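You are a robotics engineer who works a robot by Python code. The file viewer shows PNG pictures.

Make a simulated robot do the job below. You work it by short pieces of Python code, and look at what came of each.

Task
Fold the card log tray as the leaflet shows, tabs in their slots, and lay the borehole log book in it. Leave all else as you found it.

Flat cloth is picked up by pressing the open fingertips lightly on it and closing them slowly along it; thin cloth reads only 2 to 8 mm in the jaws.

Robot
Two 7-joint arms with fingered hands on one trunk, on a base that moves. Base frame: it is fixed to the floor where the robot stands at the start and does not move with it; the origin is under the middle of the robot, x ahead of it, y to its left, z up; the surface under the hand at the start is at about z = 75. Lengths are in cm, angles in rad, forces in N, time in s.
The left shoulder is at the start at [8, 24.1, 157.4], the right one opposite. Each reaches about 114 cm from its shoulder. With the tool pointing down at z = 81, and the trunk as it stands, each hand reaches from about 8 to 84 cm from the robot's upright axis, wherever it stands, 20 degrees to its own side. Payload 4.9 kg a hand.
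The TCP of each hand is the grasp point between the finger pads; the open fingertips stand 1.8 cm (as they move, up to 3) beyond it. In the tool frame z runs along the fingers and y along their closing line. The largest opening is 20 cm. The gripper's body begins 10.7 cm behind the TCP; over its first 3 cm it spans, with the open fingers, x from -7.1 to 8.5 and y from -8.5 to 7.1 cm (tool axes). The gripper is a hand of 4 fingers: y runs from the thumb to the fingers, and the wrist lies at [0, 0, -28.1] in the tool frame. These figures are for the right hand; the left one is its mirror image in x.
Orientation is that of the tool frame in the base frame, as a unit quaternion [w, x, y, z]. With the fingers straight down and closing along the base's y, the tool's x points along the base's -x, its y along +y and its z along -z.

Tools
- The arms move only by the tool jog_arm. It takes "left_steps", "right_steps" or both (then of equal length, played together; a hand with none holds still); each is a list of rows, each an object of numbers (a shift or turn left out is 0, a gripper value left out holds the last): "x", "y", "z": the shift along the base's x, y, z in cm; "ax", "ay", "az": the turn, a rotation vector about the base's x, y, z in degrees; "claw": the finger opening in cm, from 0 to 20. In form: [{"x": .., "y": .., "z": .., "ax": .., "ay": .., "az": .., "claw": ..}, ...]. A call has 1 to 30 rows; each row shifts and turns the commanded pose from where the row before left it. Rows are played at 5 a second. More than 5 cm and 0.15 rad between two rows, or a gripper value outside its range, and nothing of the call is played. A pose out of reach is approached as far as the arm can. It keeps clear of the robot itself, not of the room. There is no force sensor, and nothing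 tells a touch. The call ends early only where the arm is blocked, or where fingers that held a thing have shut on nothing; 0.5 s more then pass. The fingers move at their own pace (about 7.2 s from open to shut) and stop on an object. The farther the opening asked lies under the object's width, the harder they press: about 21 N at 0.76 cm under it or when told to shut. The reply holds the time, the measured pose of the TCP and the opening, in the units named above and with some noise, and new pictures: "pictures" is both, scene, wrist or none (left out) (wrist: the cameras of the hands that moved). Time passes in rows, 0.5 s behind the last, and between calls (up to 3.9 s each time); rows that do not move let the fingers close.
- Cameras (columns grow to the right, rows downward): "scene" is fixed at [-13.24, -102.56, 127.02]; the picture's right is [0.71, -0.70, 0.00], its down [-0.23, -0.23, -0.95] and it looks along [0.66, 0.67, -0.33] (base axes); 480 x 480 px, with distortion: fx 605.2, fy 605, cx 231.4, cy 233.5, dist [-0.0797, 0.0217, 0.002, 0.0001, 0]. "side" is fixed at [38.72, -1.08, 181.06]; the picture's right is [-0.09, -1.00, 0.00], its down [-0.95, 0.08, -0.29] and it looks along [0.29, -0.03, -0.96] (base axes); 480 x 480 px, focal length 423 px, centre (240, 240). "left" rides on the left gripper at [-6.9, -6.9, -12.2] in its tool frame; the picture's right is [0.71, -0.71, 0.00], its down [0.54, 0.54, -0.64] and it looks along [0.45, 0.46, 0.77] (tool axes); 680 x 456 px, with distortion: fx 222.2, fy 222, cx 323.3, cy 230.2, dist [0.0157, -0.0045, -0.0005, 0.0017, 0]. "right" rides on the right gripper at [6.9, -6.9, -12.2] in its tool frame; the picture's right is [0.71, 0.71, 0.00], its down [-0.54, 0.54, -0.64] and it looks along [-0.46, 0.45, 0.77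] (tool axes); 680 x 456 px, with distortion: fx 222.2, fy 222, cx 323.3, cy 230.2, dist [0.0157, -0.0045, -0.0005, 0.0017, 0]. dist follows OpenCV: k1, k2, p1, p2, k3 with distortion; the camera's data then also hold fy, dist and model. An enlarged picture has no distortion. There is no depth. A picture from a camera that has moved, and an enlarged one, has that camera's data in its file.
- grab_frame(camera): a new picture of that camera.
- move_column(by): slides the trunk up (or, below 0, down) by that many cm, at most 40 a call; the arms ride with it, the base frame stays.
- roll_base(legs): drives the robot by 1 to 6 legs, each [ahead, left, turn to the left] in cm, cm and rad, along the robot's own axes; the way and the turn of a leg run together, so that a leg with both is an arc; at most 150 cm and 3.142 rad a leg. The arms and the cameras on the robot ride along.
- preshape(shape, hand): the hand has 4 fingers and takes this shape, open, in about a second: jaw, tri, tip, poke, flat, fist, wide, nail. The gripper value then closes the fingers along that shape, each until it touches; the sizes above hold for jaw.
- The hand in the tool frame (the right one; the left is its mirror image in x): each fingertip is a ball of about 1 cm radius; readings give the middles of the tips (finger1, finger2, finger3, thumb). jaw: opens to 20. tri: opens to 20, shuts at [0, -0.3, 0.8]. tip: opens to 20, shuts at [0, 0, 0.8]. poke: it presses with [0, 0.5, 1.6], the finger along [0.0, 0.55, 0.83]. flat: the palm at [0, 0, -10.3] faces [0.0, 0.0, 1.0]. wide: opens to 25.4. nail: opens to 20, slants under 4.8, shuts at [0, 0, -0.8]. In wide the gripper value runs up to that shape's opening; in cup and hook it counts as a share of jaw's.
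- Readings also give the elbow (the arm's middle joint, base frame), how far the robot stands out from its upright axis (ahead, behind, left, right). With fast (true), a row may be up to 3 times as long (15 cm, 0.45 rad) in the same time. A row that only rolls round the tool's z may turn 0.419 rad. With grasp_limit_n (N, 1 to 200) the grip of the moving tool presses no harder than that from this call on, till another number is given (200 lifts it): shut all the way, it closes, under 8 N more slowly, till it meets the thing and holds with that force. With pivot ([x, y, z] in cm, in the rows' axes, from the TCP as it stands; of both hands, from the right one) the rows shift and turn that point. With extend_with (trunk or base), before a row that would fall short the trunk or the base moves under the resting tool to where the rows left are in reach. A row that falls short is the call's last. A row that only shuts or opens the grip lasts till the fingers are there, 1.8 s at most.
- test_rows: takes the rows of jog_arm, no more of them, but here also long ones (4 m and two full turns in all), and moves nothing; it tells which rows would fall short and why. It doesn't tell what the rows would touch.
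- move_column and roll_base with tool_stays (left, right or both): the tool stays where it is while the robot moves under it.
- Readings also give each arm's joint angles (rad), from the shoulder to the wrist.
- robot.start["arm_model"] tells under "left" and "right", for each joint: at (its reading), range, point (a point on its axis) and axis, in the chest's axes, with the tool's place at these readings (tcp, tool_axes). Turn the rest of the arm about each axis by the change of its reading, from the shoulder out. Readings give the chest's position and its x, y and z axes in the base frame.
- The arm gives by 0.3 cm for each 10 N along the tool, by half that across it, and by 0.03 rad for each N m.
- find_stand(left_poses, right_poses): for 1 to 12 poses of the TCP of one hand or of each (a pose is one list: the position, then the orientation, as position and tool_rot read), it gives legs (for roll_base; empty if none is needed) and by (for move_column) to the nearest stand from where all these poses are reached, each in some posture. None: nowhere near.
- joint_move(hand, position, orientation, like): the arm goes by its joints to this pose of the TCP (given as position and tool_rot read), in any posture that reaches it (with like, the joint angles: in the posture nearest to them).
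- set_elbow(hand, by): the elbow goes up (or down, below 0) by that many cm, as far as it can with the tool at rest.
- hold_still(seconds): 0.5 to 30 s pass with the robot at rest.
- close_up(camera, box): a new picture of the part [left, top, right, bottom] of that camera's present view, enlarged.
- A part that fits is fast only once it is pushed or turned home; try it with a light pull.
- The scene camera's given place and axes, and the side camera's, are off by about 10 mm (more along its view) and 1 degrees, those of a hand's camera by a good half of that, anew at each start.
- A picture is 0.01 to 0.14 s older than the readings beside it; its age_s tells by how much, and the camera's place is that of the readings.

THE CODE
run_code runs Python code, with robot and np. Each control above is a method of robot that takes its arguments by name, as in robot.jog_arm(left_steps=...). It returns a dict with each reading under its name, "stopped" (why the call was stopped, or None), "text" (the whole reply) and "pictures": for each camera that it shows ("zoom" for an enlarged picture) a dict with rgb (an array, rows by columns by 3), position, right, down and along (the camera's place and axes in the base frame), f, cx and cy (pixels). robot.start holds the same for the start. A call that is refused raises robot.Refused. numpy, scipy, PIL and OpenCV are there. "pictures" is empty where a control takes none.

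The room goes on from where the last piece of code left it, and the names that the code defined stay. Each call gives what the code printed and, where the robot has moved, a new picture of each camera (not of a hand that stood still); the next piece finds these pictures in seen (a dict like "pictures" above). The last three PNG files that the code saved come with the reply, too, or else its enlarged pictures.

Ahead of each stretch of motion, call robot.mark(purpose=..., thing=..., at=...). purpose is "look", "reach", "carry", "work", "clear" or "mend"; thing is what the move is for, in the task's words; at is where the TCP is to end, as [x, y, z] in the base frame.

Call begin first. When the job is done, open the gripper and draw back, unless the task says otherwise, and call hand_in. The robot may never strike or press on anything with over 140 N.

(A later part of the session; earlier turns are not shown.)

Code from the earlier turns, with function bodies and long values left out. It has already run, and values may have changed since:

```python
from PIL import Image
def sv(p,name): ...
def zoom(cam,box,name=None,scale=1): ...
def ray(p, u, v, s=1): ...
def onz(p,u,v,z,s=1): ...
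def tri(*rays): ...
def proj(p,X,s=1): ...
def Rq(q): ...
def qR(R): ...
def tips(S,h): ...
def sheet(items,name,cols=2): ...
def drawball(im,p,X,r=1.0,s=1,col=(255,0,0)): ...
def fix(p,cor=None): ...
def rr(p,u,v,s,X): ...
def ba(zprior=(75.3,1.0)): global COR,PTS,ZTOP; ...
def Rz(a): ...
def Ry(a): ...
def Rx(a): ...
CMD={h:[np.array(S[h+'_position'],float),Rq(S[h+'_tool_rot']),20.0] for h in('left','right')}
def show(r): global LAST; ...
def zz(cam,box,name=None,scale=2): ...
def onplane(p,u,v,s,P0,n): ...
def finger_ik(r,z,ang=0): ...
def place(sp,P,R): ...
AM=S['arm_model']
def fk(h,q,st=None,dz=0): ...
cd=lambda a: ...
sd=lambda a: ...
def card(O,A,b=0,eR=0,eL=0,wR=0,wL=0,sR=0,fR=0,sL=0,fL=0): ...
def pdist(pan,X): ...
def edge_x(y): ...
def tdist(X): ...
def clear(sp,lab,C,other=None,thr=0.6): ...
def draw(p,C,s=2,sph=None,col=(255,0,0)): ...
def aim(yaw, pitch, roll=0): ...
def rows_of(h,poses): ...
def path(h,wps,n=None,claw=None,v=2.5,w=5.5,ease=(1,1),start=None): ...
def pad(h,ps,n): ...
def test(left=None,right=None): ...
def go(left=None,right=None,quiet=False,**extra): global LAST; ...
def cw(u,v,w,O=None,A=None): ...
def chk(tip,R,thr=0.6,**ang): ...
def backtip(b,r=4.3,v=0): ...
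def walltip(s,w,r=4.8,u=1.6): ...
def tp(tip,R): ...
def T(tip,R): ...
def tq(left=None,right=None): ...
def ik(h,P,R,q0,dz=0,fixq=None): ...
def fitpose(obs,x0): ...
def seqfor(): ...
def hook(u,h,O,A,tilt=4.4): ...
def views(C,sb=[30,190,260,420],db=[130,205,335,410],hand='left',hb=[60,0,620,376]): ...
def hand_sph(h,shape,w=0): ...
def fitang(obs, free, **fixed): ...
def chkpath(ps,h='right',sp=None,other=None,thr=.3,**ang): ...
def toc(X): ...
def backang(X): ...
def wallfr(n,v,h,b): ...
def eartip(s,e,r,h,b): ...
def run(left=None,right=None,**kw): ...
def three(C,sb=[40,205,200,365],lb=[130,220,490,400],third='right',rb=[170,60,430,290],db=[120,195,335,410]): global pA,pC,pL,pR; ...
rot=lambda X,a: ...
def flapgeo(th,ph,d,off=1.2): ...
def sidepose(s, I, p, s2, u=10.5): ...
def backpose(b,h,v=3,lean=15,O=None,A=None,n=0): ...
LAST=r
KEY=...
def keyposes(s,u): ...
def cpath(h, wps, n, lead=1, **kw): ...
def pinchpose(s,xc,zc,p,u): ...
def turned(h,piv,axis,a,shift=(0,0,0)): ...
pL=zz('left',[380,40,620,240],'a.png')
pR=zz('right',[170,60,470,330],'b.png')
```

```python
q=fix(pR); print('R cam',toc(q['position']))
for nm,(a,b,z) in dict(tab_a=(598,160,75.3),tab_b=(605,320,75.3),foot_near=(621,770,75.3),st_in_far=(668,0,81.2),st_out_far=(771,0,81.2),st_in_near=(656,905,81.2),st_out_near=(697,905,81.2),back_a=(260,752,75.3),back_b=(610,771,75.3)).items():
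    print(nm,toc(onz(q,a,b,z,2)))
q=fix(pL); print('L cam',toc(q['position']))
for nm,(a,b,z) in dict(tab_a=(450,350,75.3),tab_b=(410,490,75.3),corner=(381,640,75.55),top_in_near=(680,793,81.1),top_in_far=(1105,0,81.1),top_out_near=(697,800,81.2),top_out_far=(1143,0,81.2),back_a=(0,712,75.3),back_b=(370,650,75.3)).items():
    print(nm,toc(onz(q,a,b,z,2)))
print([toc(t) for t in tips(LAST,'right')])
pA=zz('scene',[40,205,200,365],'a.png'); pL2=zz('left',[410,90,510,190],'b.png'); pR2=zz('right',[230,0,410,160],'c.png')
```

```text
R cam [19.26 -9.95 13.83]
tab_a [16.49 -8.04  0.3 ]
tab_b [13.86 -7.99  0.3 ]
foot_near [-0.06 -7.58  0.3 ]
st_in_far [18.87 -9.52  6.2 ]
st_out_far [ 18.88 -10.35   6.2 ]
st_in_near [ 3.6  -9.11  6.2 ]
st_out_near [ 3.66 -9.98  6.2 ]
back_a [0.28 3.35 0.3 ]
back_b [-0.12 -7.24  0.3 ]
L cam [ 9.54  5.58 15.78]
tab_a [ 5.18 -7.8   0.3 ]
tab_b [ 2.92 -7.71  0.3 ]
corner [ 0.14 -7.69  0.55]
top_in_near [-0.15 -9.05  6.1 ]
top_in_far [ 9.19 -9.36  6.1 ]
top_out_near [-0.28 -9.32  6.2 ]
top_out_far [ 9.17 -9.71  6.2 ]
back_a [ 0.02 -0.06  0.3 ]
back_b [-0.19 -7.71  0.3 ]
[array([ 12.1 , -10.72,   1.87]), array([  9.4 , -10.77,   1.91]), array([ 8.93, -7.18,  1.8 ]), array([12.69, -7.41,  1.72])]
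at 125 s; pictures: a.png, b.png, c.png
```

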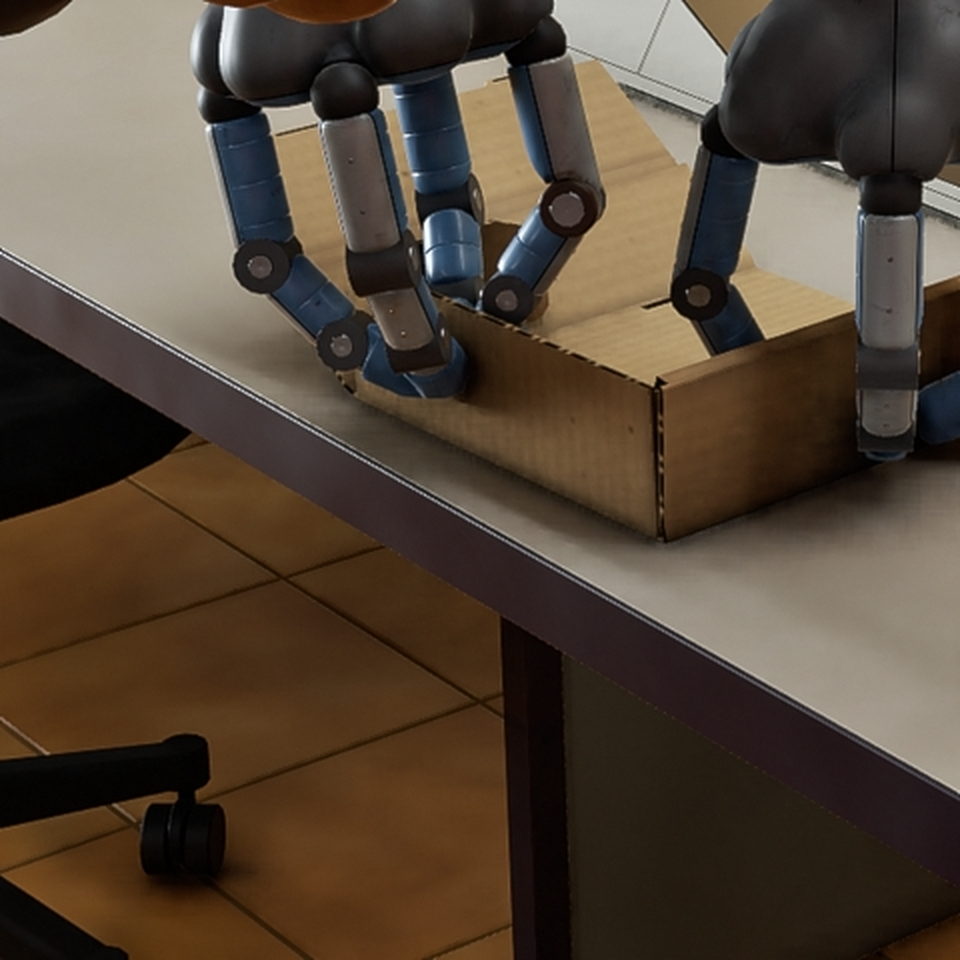

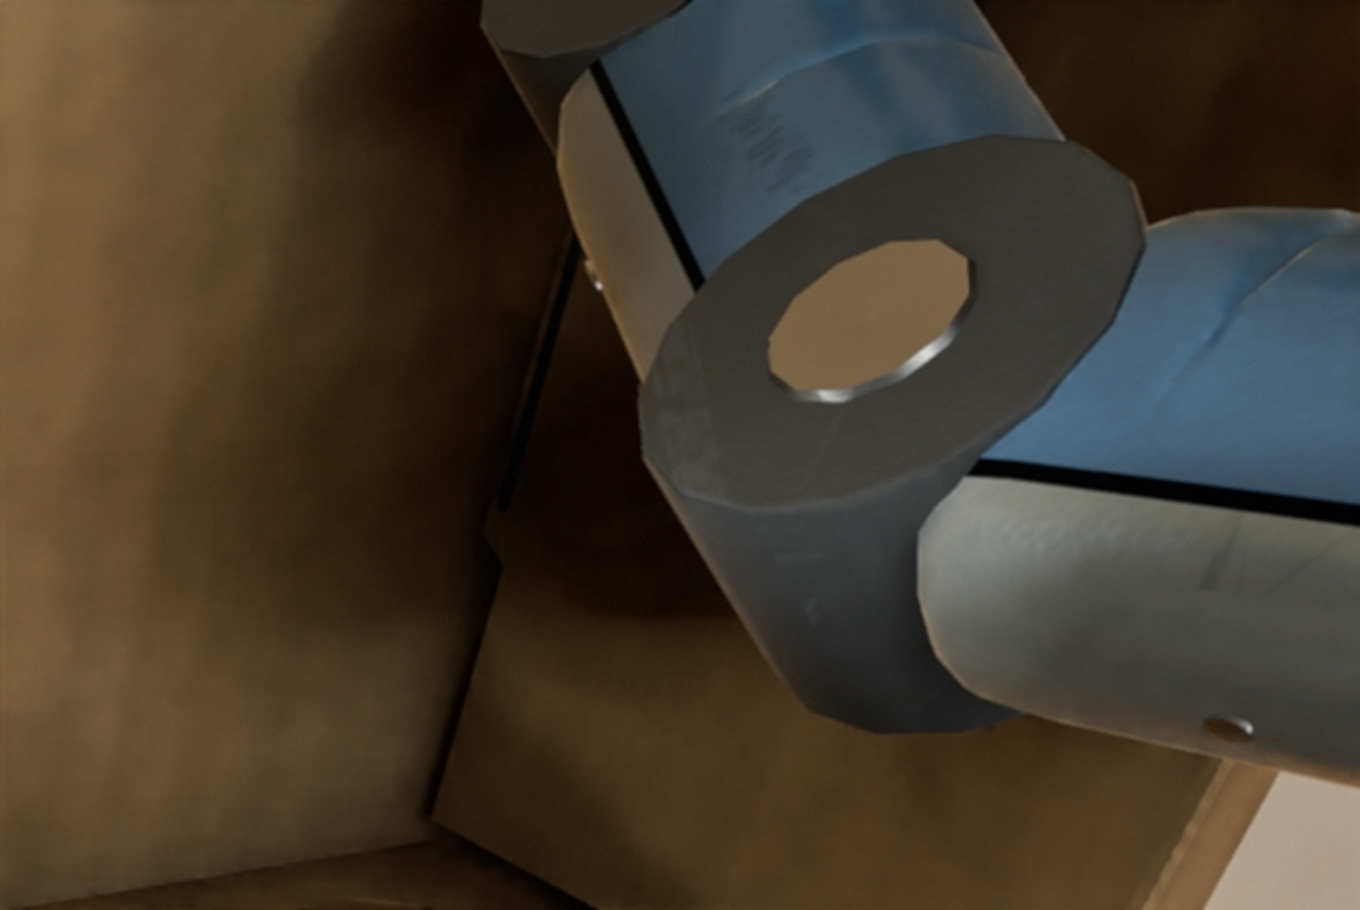

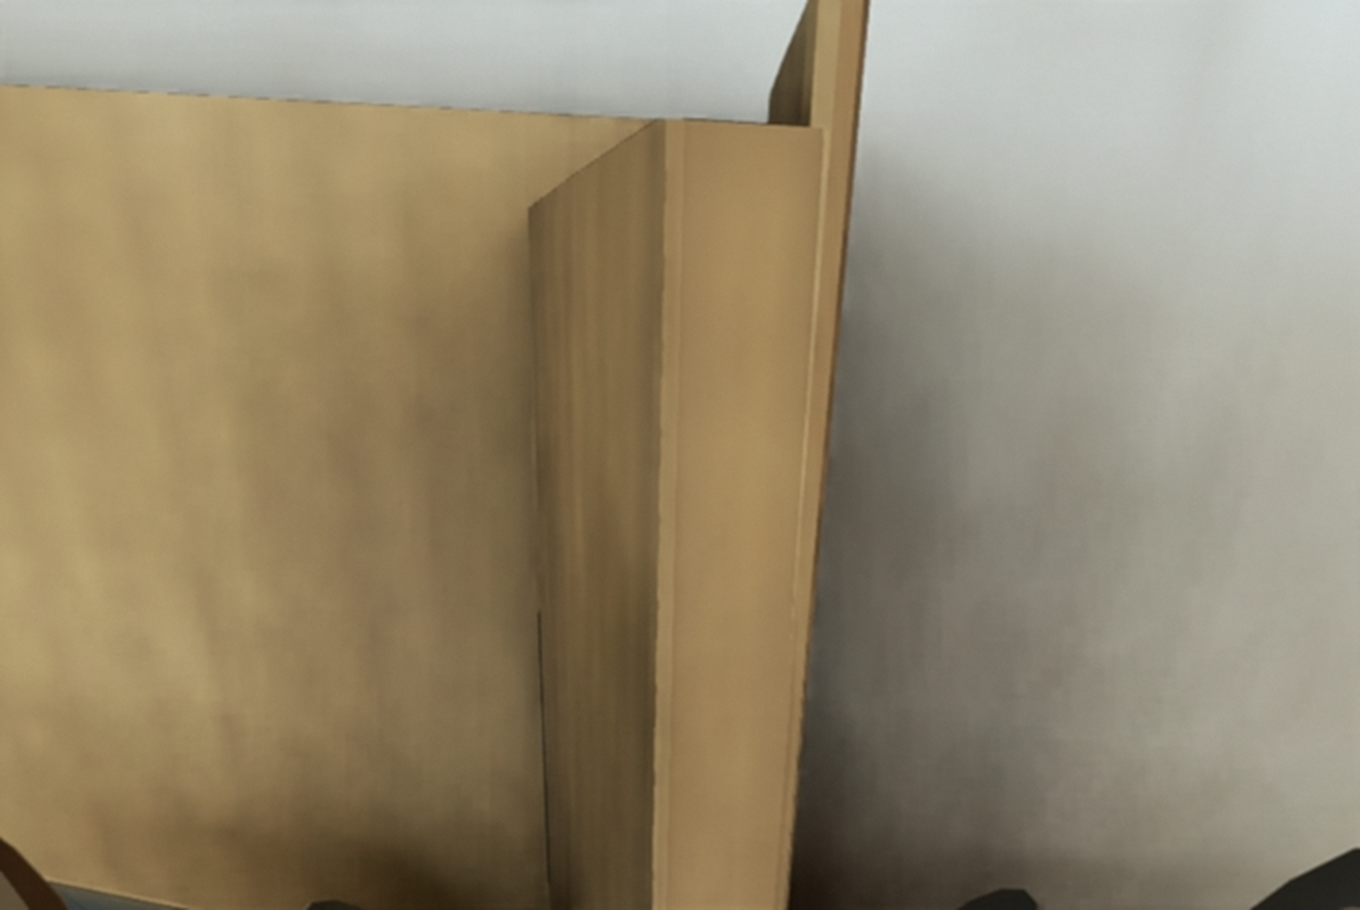

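```python
def bright(p,name,g=0.5,s=2,gain=1.0):
    a=(np.clip(p['rgb']/255*gain,0,1)**g*255).astype(np.uint8); im=Image.fromarray(a); im.resize((im.width*s,im.height*s),Image.LANCZOS).save(name)
p1=zz('left',[425,105,485,165]); bright(p1,'a.png',.55,2,2.0)
p2=zz('right',[270,60,350,150]); bright(p2,'b.png',.9,2,1.3)
p3=zz('left',[0,0,680,456],'c.png')
```

```text
at 125 s; pictures: a.png, b.png, c.png
```

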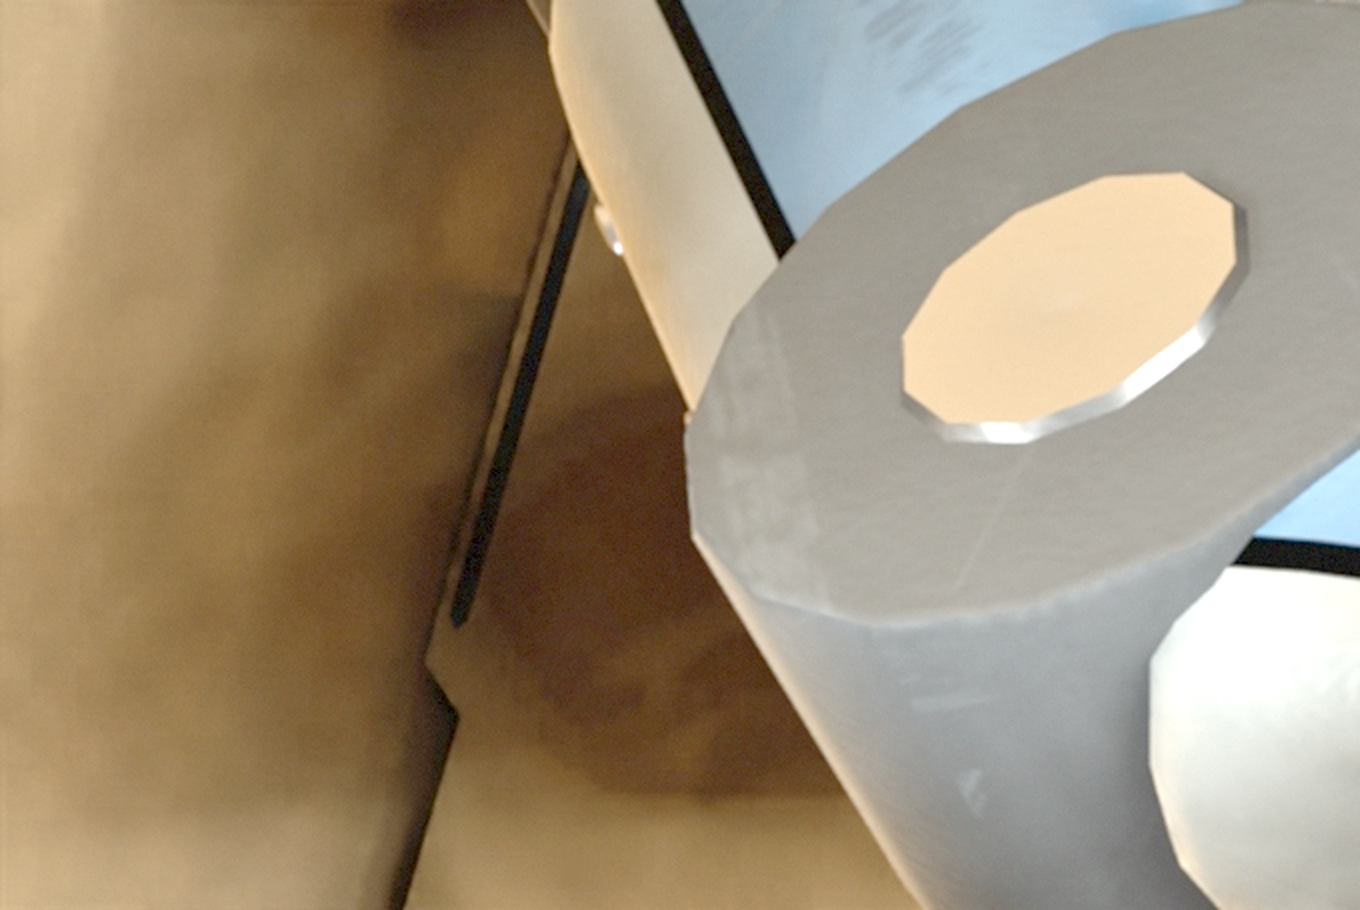

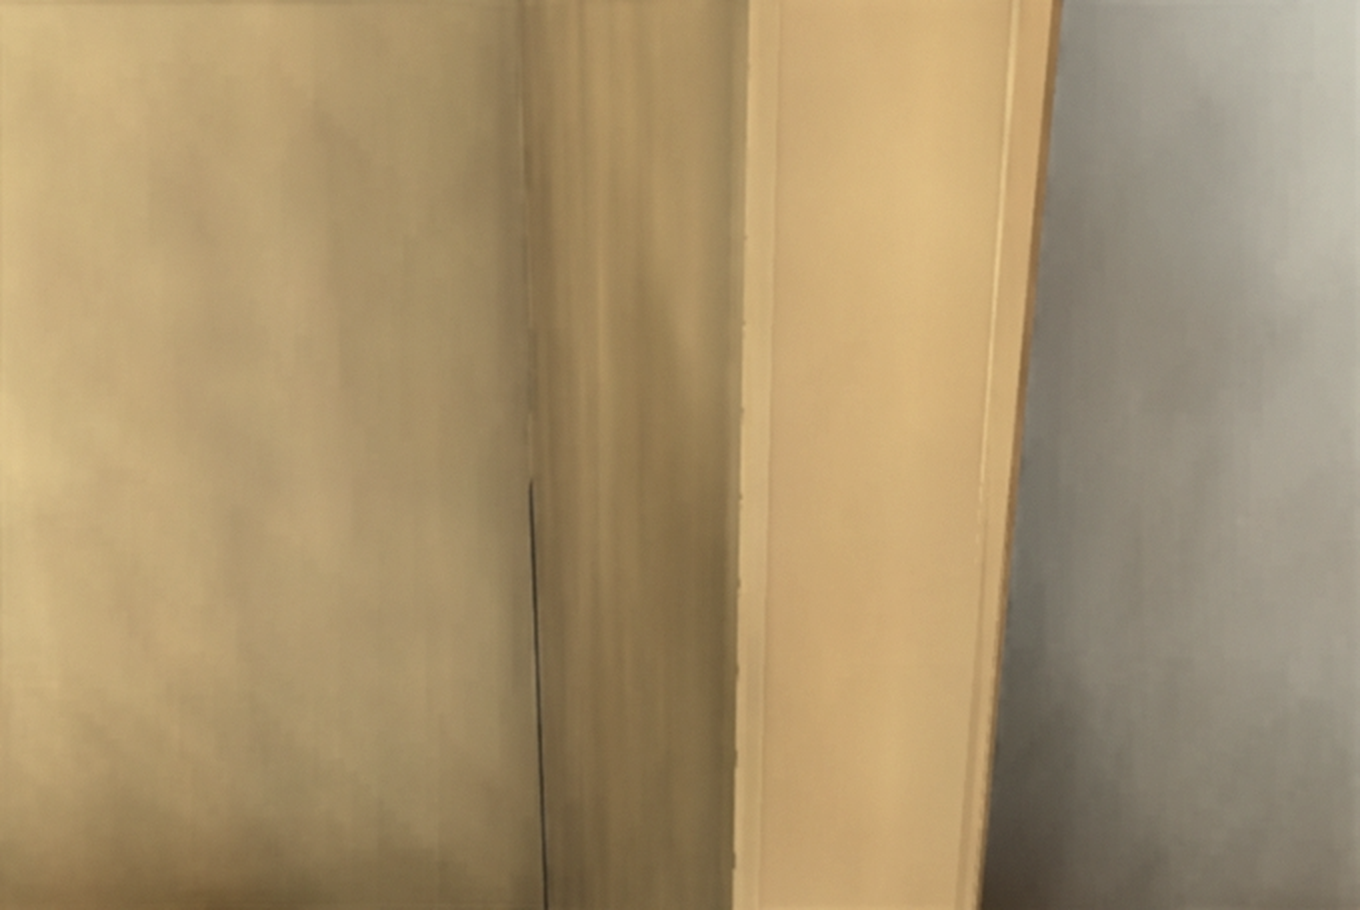

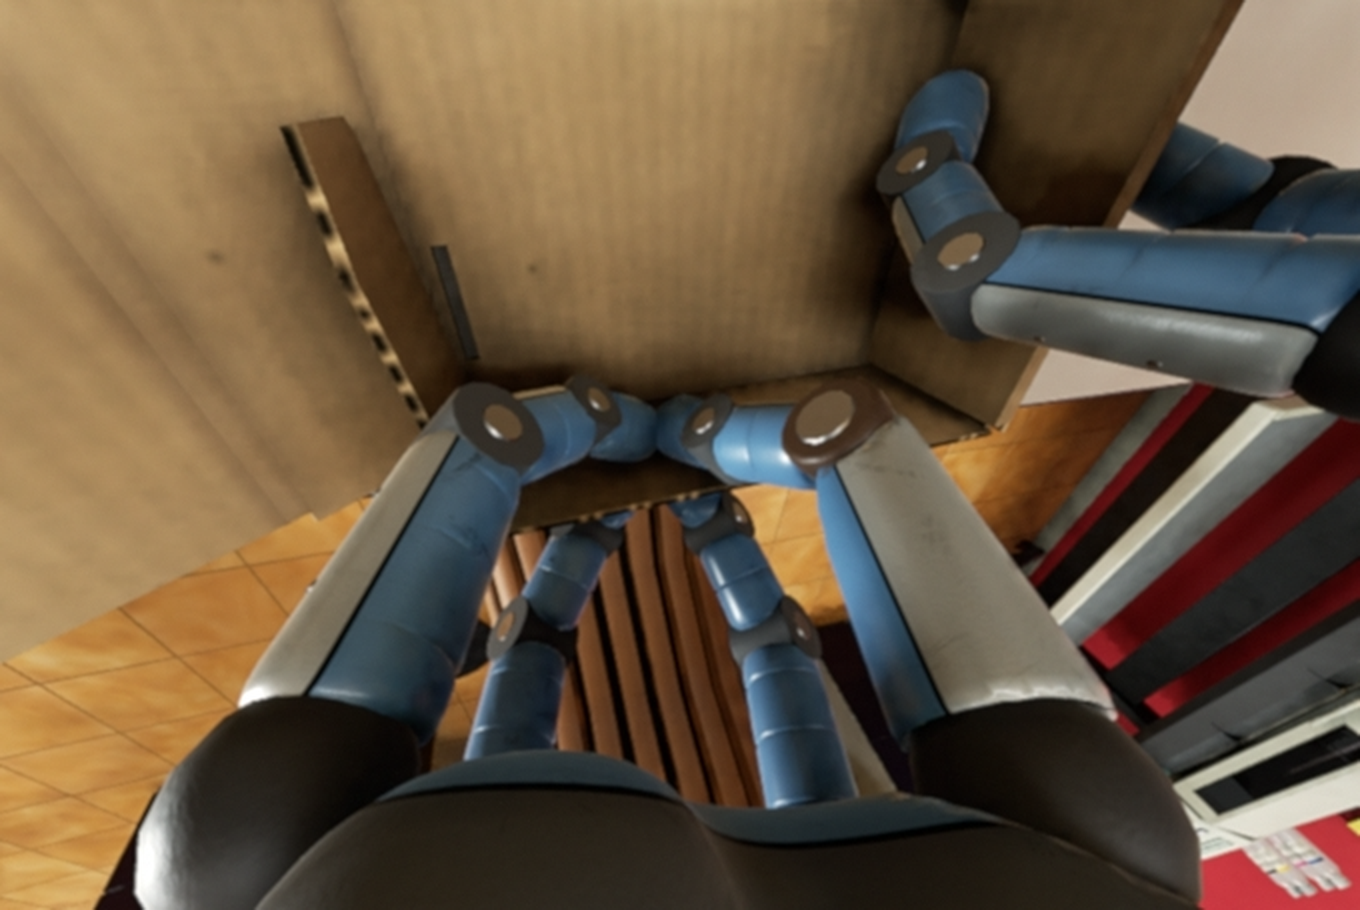

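```python
robot.mark(purpose='work',thing='right inner flap, tabs into slots',at=[float(x) for x in CMD['right'][0]])
r=go(right=[(CMD['right'][0],CMD['right'][1],0)]*3,grasp_limit_n=60)
print(r['text'])
```

```text
t 126.3 stopped None
left [56.29  1.66 78.7 ] err [0.08 0.01 0.48] rot [ 0.29 -0.34  0.1 ] w 2.21 q [-1.309, 0.977, 2.007, 1.651, -0.665, -1.377, 1.709] elb [20.98, -9.76, 121.01]
   tips [[-1.15, 0.0, 0.29], [0.06, 1.23, 0.3], [1.15, 0.06, 0.34], [0.03, -1.18, 0.25]]
right [ 67.89 -10.1   76.91] err [ 0.2  -0.07 -0.09] rot [ 0.15  0.04 -0.07] w 4.84 q [-0.215, 0.356, -0.002, 1.271, 0.037, -1.62, 2.51] elb [26.73, -19.87, 106.98]
   tips [[1.88, 0.03, 0.13], [0.02, 1.86, 0.15], [-2.67, -0.19, 0.42], [-0.02, -2.62, 0.4]]
time_s: 126.3
left_position: [56.29, 1.66, 78.7]
left_tool_rot: [-0.03, -0.379, 0.916, -0.126]
left_width: 2.21
left_shape: jaw
left_fingertips: [[-1.15, 0.0, 0.29], [0.06, 1.23, 0.3], [1.15, 0.06, 0.34], [0.03, -1.18, 0.25]]
left_joint angles: [-1.309, 0.977, 2.007, 1.651, -0.665, -1.377, 1.709]
left_elbow: [20.98, -9.76, 121.01]
right_position: [67.89, -10.1, 76.91]
right_tool_rot: [-0.017, 0.935, -0.353, -0.008]
right_width: 4.84
right_shape: jaw
right_fingertips: [[1.88, 0.03, 0.13], [0.02, 1.86, 0.15], [-2.67, -0.19, 0.42], [-0.02, -2.62, 0.4]]
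right_joint angles: [-0.215, 0.356, -0.002, 1.271, 0.037, -1.62, 2.51]
right_elbow: [26.73, -19.87, 106.98]
right joints allow a turn about the tool's z of: [0.175, -6.109]
trunk travel left (down, up): [-49.2, 34.8]
robot x, y, heading: [0.36, 0.04, 0.001]
stands out: [80.6, 30.0, 34.2, 33.5]
chest position: [0.5, -0.12, 147.5]
chest axes: [[1.0, 0.0, -0.0029], [0.0, 1.0, 0.0009], [0.0029, -0.0009, 1.0]]
at 126 s; pictures: scene, side
```

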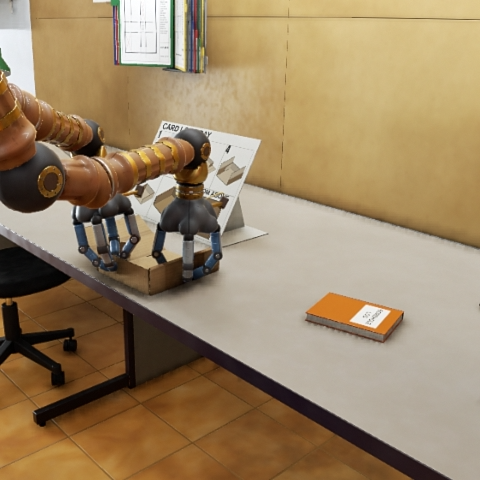

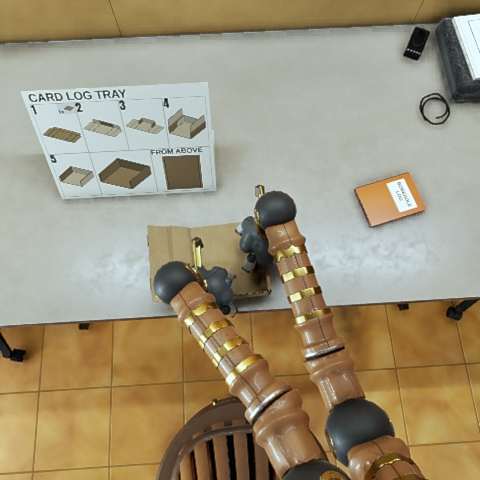

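```python
r=robot.hold_still(seconds=2); LAST=r; show(r)
pL=zz('left',[380,40,620,240],'a.png')
```

```text
t 128.3 stopped None
left [56.28  1.67 78.7 ] err [0.07 0.02 0.48] rot [ 0.29 -0.34  0.1 ] w 2.21 q [-1.309, 0.977, 2.007, 1.651, -0.665, -1.377, 1.709] elb [20.98, -9.76, 121.01]
   tips [[-1.15, 0.0, 0.29], [0.06, 1.23, 0.3], [1.15, 0.06, 0.34], [0.07, -1.19, 0.41]]
right [ 67.87 -10.15  76.92] err [ 0.18 -0.12 -0.08] rot [ 0.37 -0.04 -0.07] w 4.73 q [-0.215, 0.356, 0.0, 1.272, 0.037, -1.62, 2.51] elb [26.73, -19.87, 106.98]
   tips [[1.92, -0.11, 0.12], [0.03, 1.71, 0.01], [-2.56, -0.18, 0.46], [-0.05, -2.69, 0.48]]
at 128 s; pictures: scene, side, a.png
```

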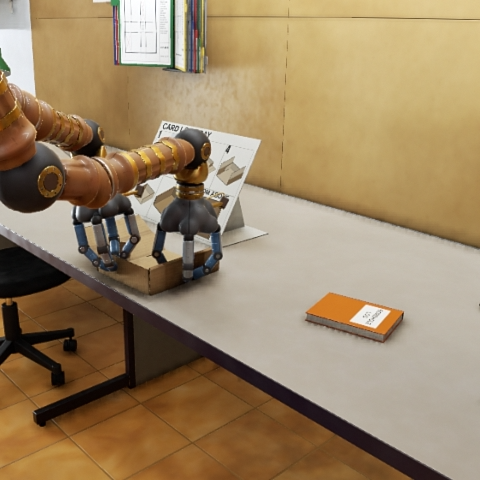

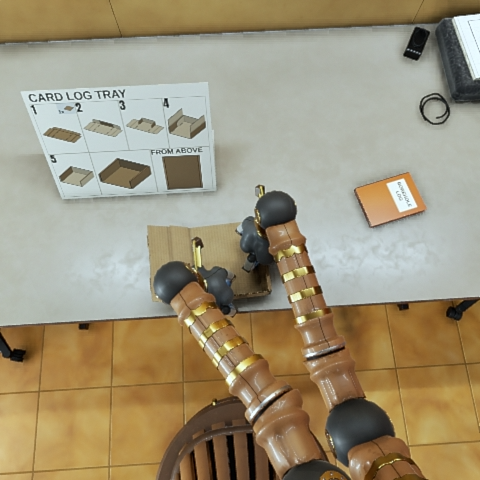

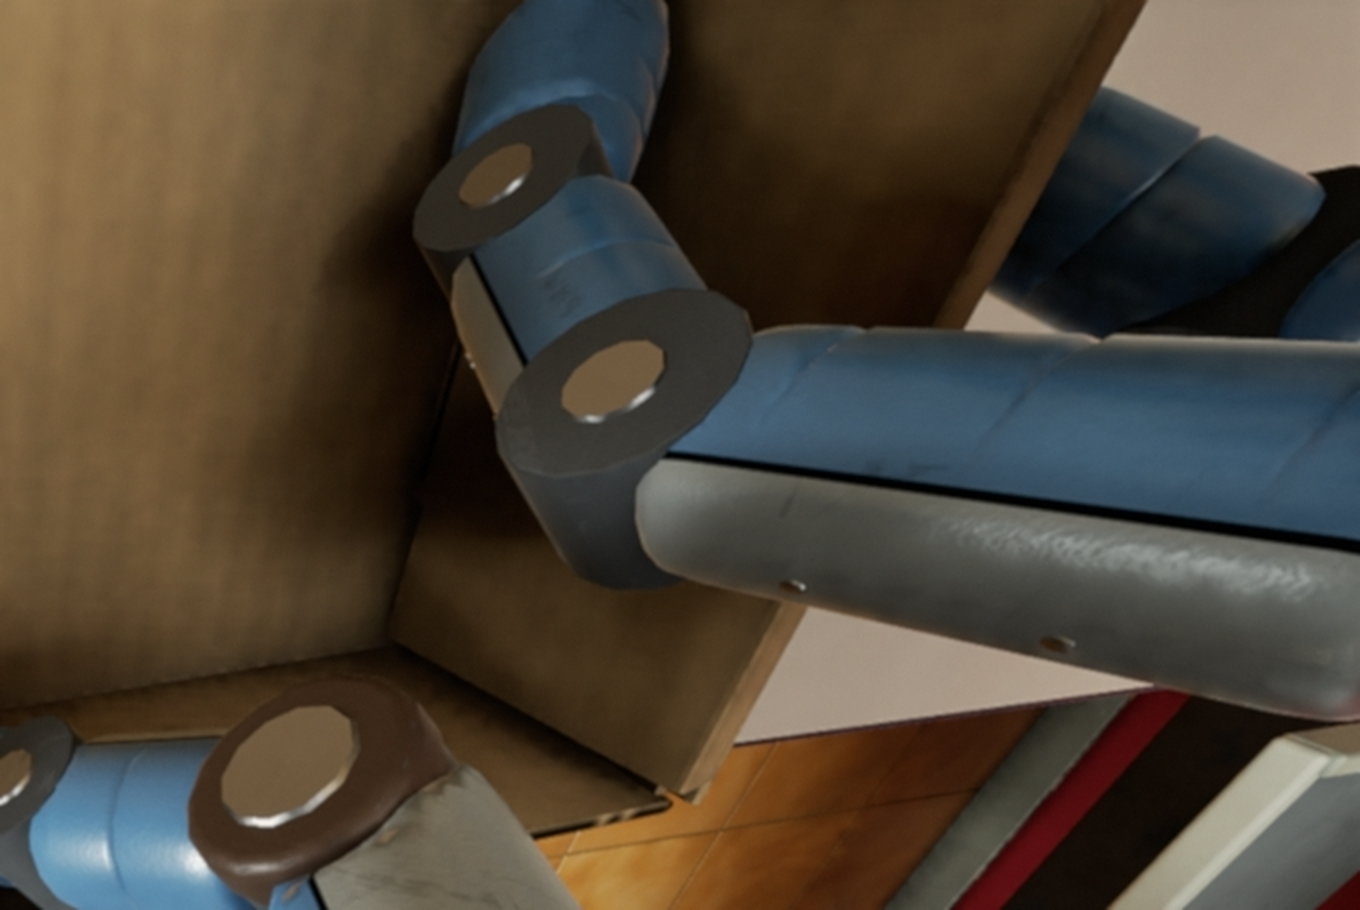

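```python
C=card([56.45,-1.7],2.3,b=90,eR=90,eL=75,wR=90,wL=37,sR=80,fR=88)
pC=zz('side',[120,195,335,410]); draw(pC,C,2).save('a.png')
pL=zz('left',[0,0,680,456]); draw(pL,C,2).save('b.png')
pR=zz('right',[0,0,680,456]); draw(pR,C,2).save('c.png')
```

```text
at 128 s; pictures: a.png, b.png, c.png
```

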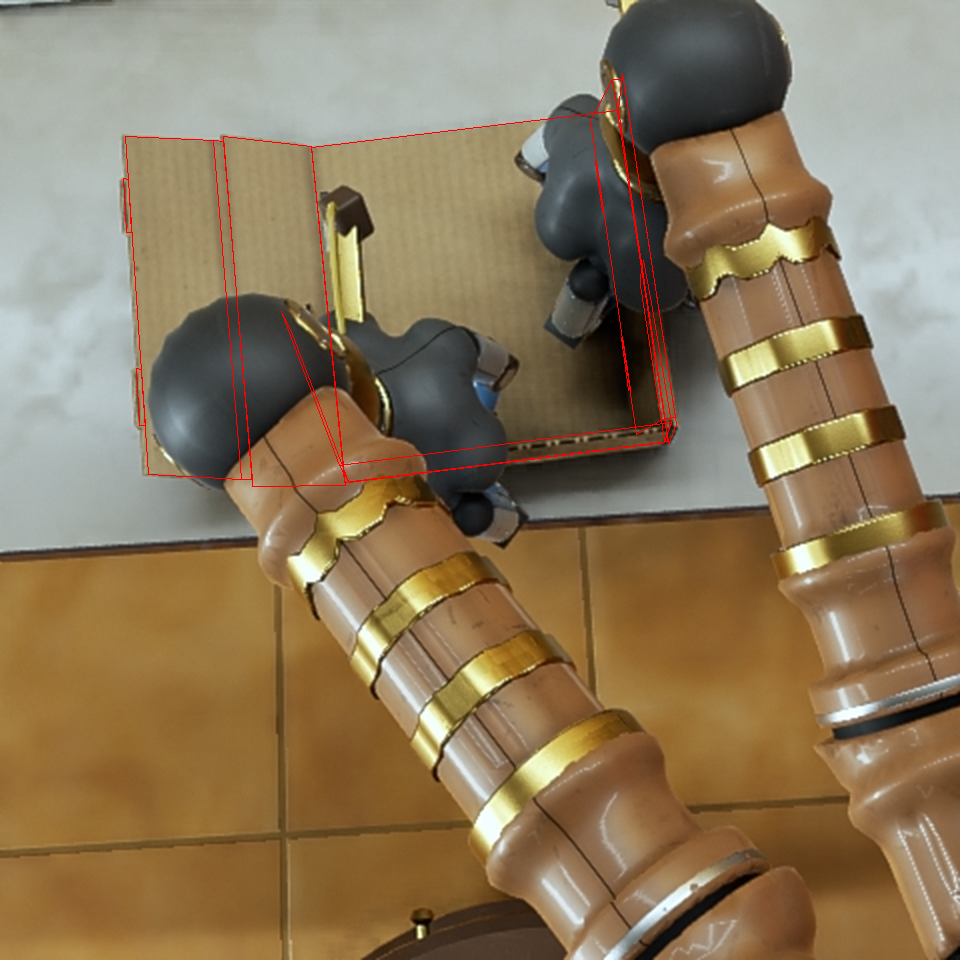

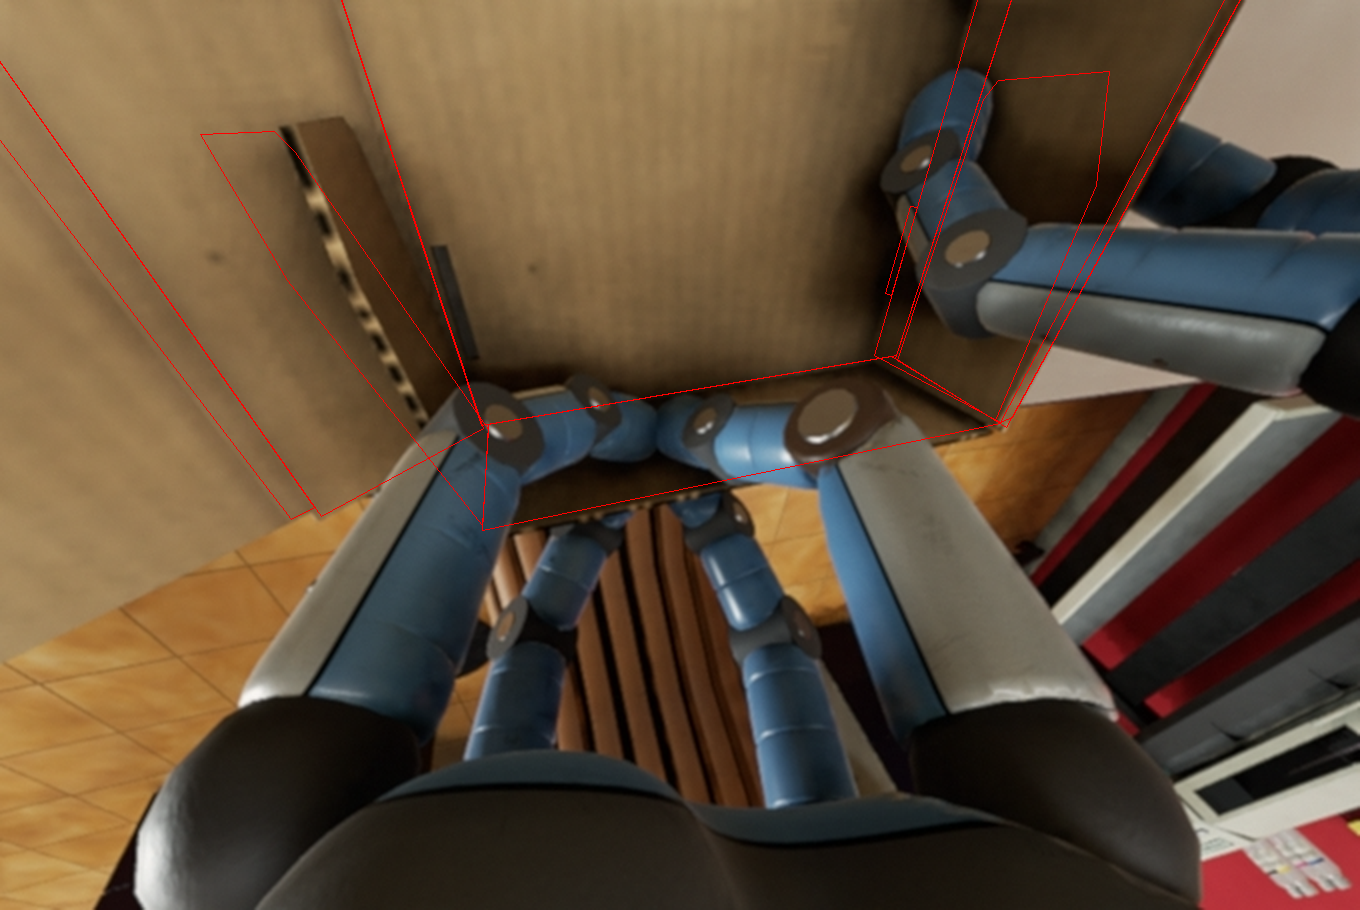

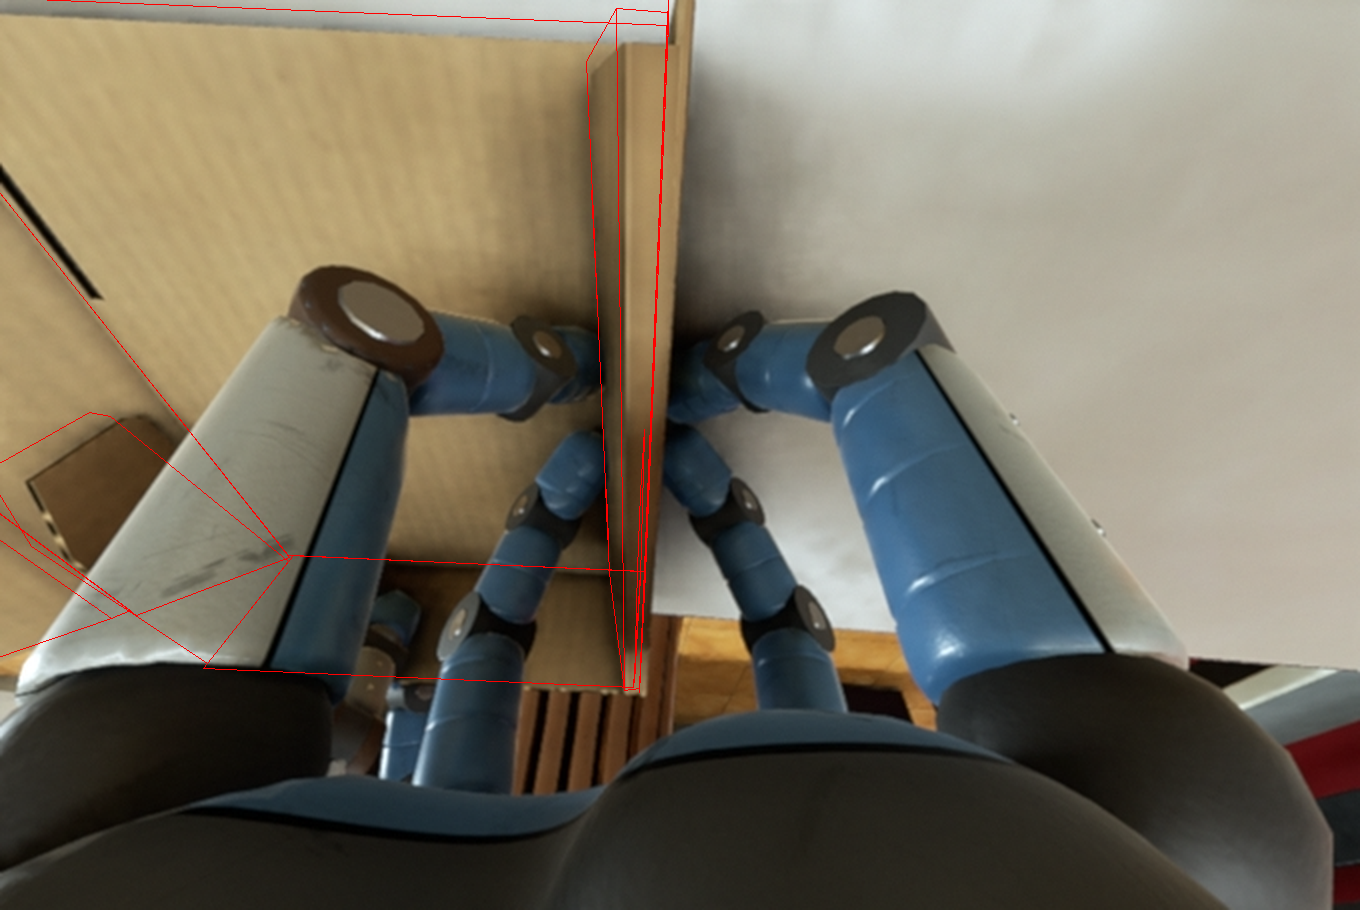

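```python
OC=np.array([56.25,-1.75,75.]); AC=2.3
C=card(OC,AC,b=87,eR=90,eL=80,wR=90,wL=39,sR=80,fR=88)
U=10.4
PRE=sidepose(1,[-13,5.4],37,3.6,U)
P0,RL,_=CMD['left']
w1=(P0-RL[:,2]*5.5,RL,3.1)
w2=sidepose(1,[-3,12.2],58,3.6,5.5)
w3=sidepose(1,[-12.6,11.0],42,3.6,9.8)
w4=sidepose(1,[-13.4,7.6],38,3.6,U)
op=[(P0+[0,0,.4],RL,3.1)]
ps=path('left',[w1,w2,w3,w4,PRE],n=22,claw=3.1,start=op[0])
RS=place(hand_sph('right','jaw',2.7)[0],CMD['right'][0],CMD['right'][1])
for p in ps:
    sp,lab=hand_sph('left','jaw',3.1); print(toc(p[0]),clear(place(sp,p[0],p[1]),lab,C,RS,0.8))
print(tq(left=op+ps)['text'])
KP=keyposes(1,U)
print(tq(left=op+ps[1::2]+KP+[pinchpose(1,.3,1.2,88,U)+(0,)])['text'])
print(AM['left']['range'])
```

```text
[0.06 3.44 4.05] ['back/tip1:0.50', 'back/tip2:0.61', 'back/tip3:0.69', 'earL/f0.1:0.28', 'hand/f3.1:0.58']
[0.01 3.56 4.9 ] ['back/tip0:0.79', 'back/tip1:0.51', 'back/tip2:0.62', 'back/tip3:0.68', 'earL/f0.1:0.66']
[-0.04  3.83  6.13] ['back/tip1:0.49', 'back/tip2:0.61', 'back/tip3:0.70']
[-0.05  4.28  7.55] ['back/tip1:0.48']
[-0.02  4.98  8.71] []
[0.38 6.01 9.56] []
[ 1.18  7.39 10.33] []
[ 2.23  9.   10.98] []
[ 3.4  10.75 11.48] []
[ 4.53 12.5  11.81] []
[ 5.48 14.17 11.92] []
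[ 6.32 15.91 11.87] []
[ 7.19 17.88 11.71] []
[ 8.03 19.86 11.45] []
[ 8.8  21.64 11.08] []
[ 9.43 23.01 10.62] []
[ 9.89 23.78 10.  ] []
[10.27 24.25  8.24] []
[10.4  24.39  6.6 ] []
[10.41 24.27  5.53] []
[10.4  24.09  4.81] []
[10.4  23.97  4.44] []
every row is in reach
left fingertips at the last pose, as now bent (base frame): [[66.5, 22.9, 78.6], [64.9, 22.8, 78.6], [64.9, 21.9, 79.8], [66.6, 21.8, 79.9]]
every row is in reach
left fingertips at the last pose, as now bent (base frame): [[67.1, 8.4, 76.6], [65.5, 8.4, 76.6], [65.5, 6.9, 76.7], [67.2, 6.8, 76.6]]
[[-1.8675, 1.8675], [-1.15192, 2.16421], [-2.56563, 2.56563], [0.03491, 2.56563], [-2.86234, 2.86234], [-2.00713, 2.00713], [-3.00197, 3.00197]]
at 128 s; pictures: scene, side
```

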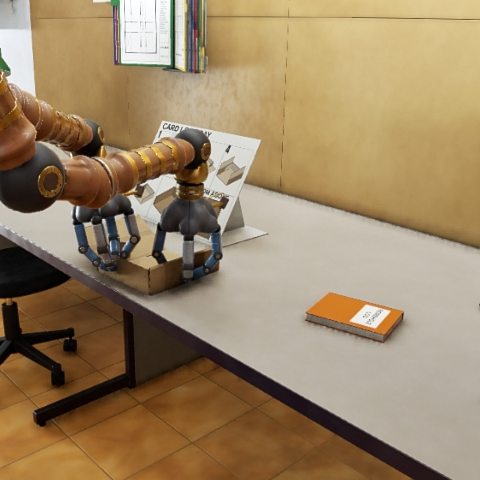

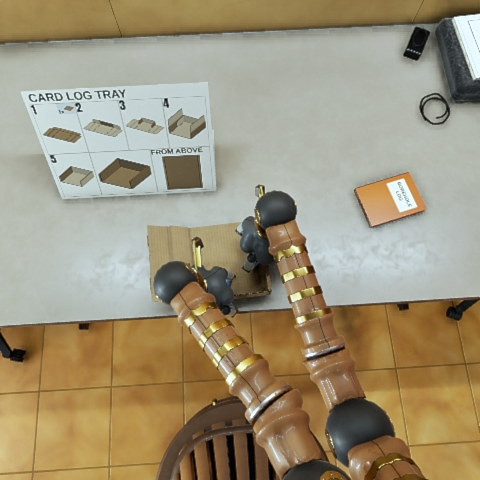

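```python
robot.mark(purpose='reach',thing='left side wall and inner flap',at=[float(x) for x in PRE[0]])
L=[(P0+[0,0,.4],RL,None),(P0+[0,0,.4],RL,3.1)]+ps
Rr=[(CMD['right'][0]+[0,0,-.25],CMD['right'][1],None)]
r=run(left=L,right=Rr)
C=card(OC,AC,b=87,eR=90,eL=80,wR=90,wL=39,sR=80,fR=88)
pC=zz('side',[100,195,335,410]); draw(pC,C,2).save('a.png')
pL=zz('left',[0,0,680,456]); draw(pL,C,2).save('b.png')
pR=zz('right',[0,0,680,456]); draw(pR,C,2).save('c.png')
```

```text
t 135.4 stopped None
left [65.79 22.71 79.39] err [ 0.11  0.09 -0.05] rot [ 0.43  0.13 -0.  ] w 3.18 q [-0.241, 1.026, 2.047, 1.049, -0.805, -1.745, 1.229] elb [45.12, 18.85, 122.81]
   tips [[-2.49, 0.0, 0.76], [0.0, 2.35, 0.79], [2.5, 0.02, 0.8], [-0.03, -2.47, 0.83]]
right [ 67.84 -10.06  77.02] err [ 0.15 -0.03  0.27] rot [ 0.22 -0.11  0.08] w 4.72 q [-0.215, 0.354, 0.0, 1.278, 0.037, -1.621, 2.508] elb [26.96, -20.03, 106.43]
   tips [[1.79, -0.01, -0.06], [0.03, 1.71, 0.01], [-2.56, -0.18, 0.46], [-0.05, -2.69, 0.48]]
at 135 s; pictures: scene, left, side, a.png, b.png, c.png
```

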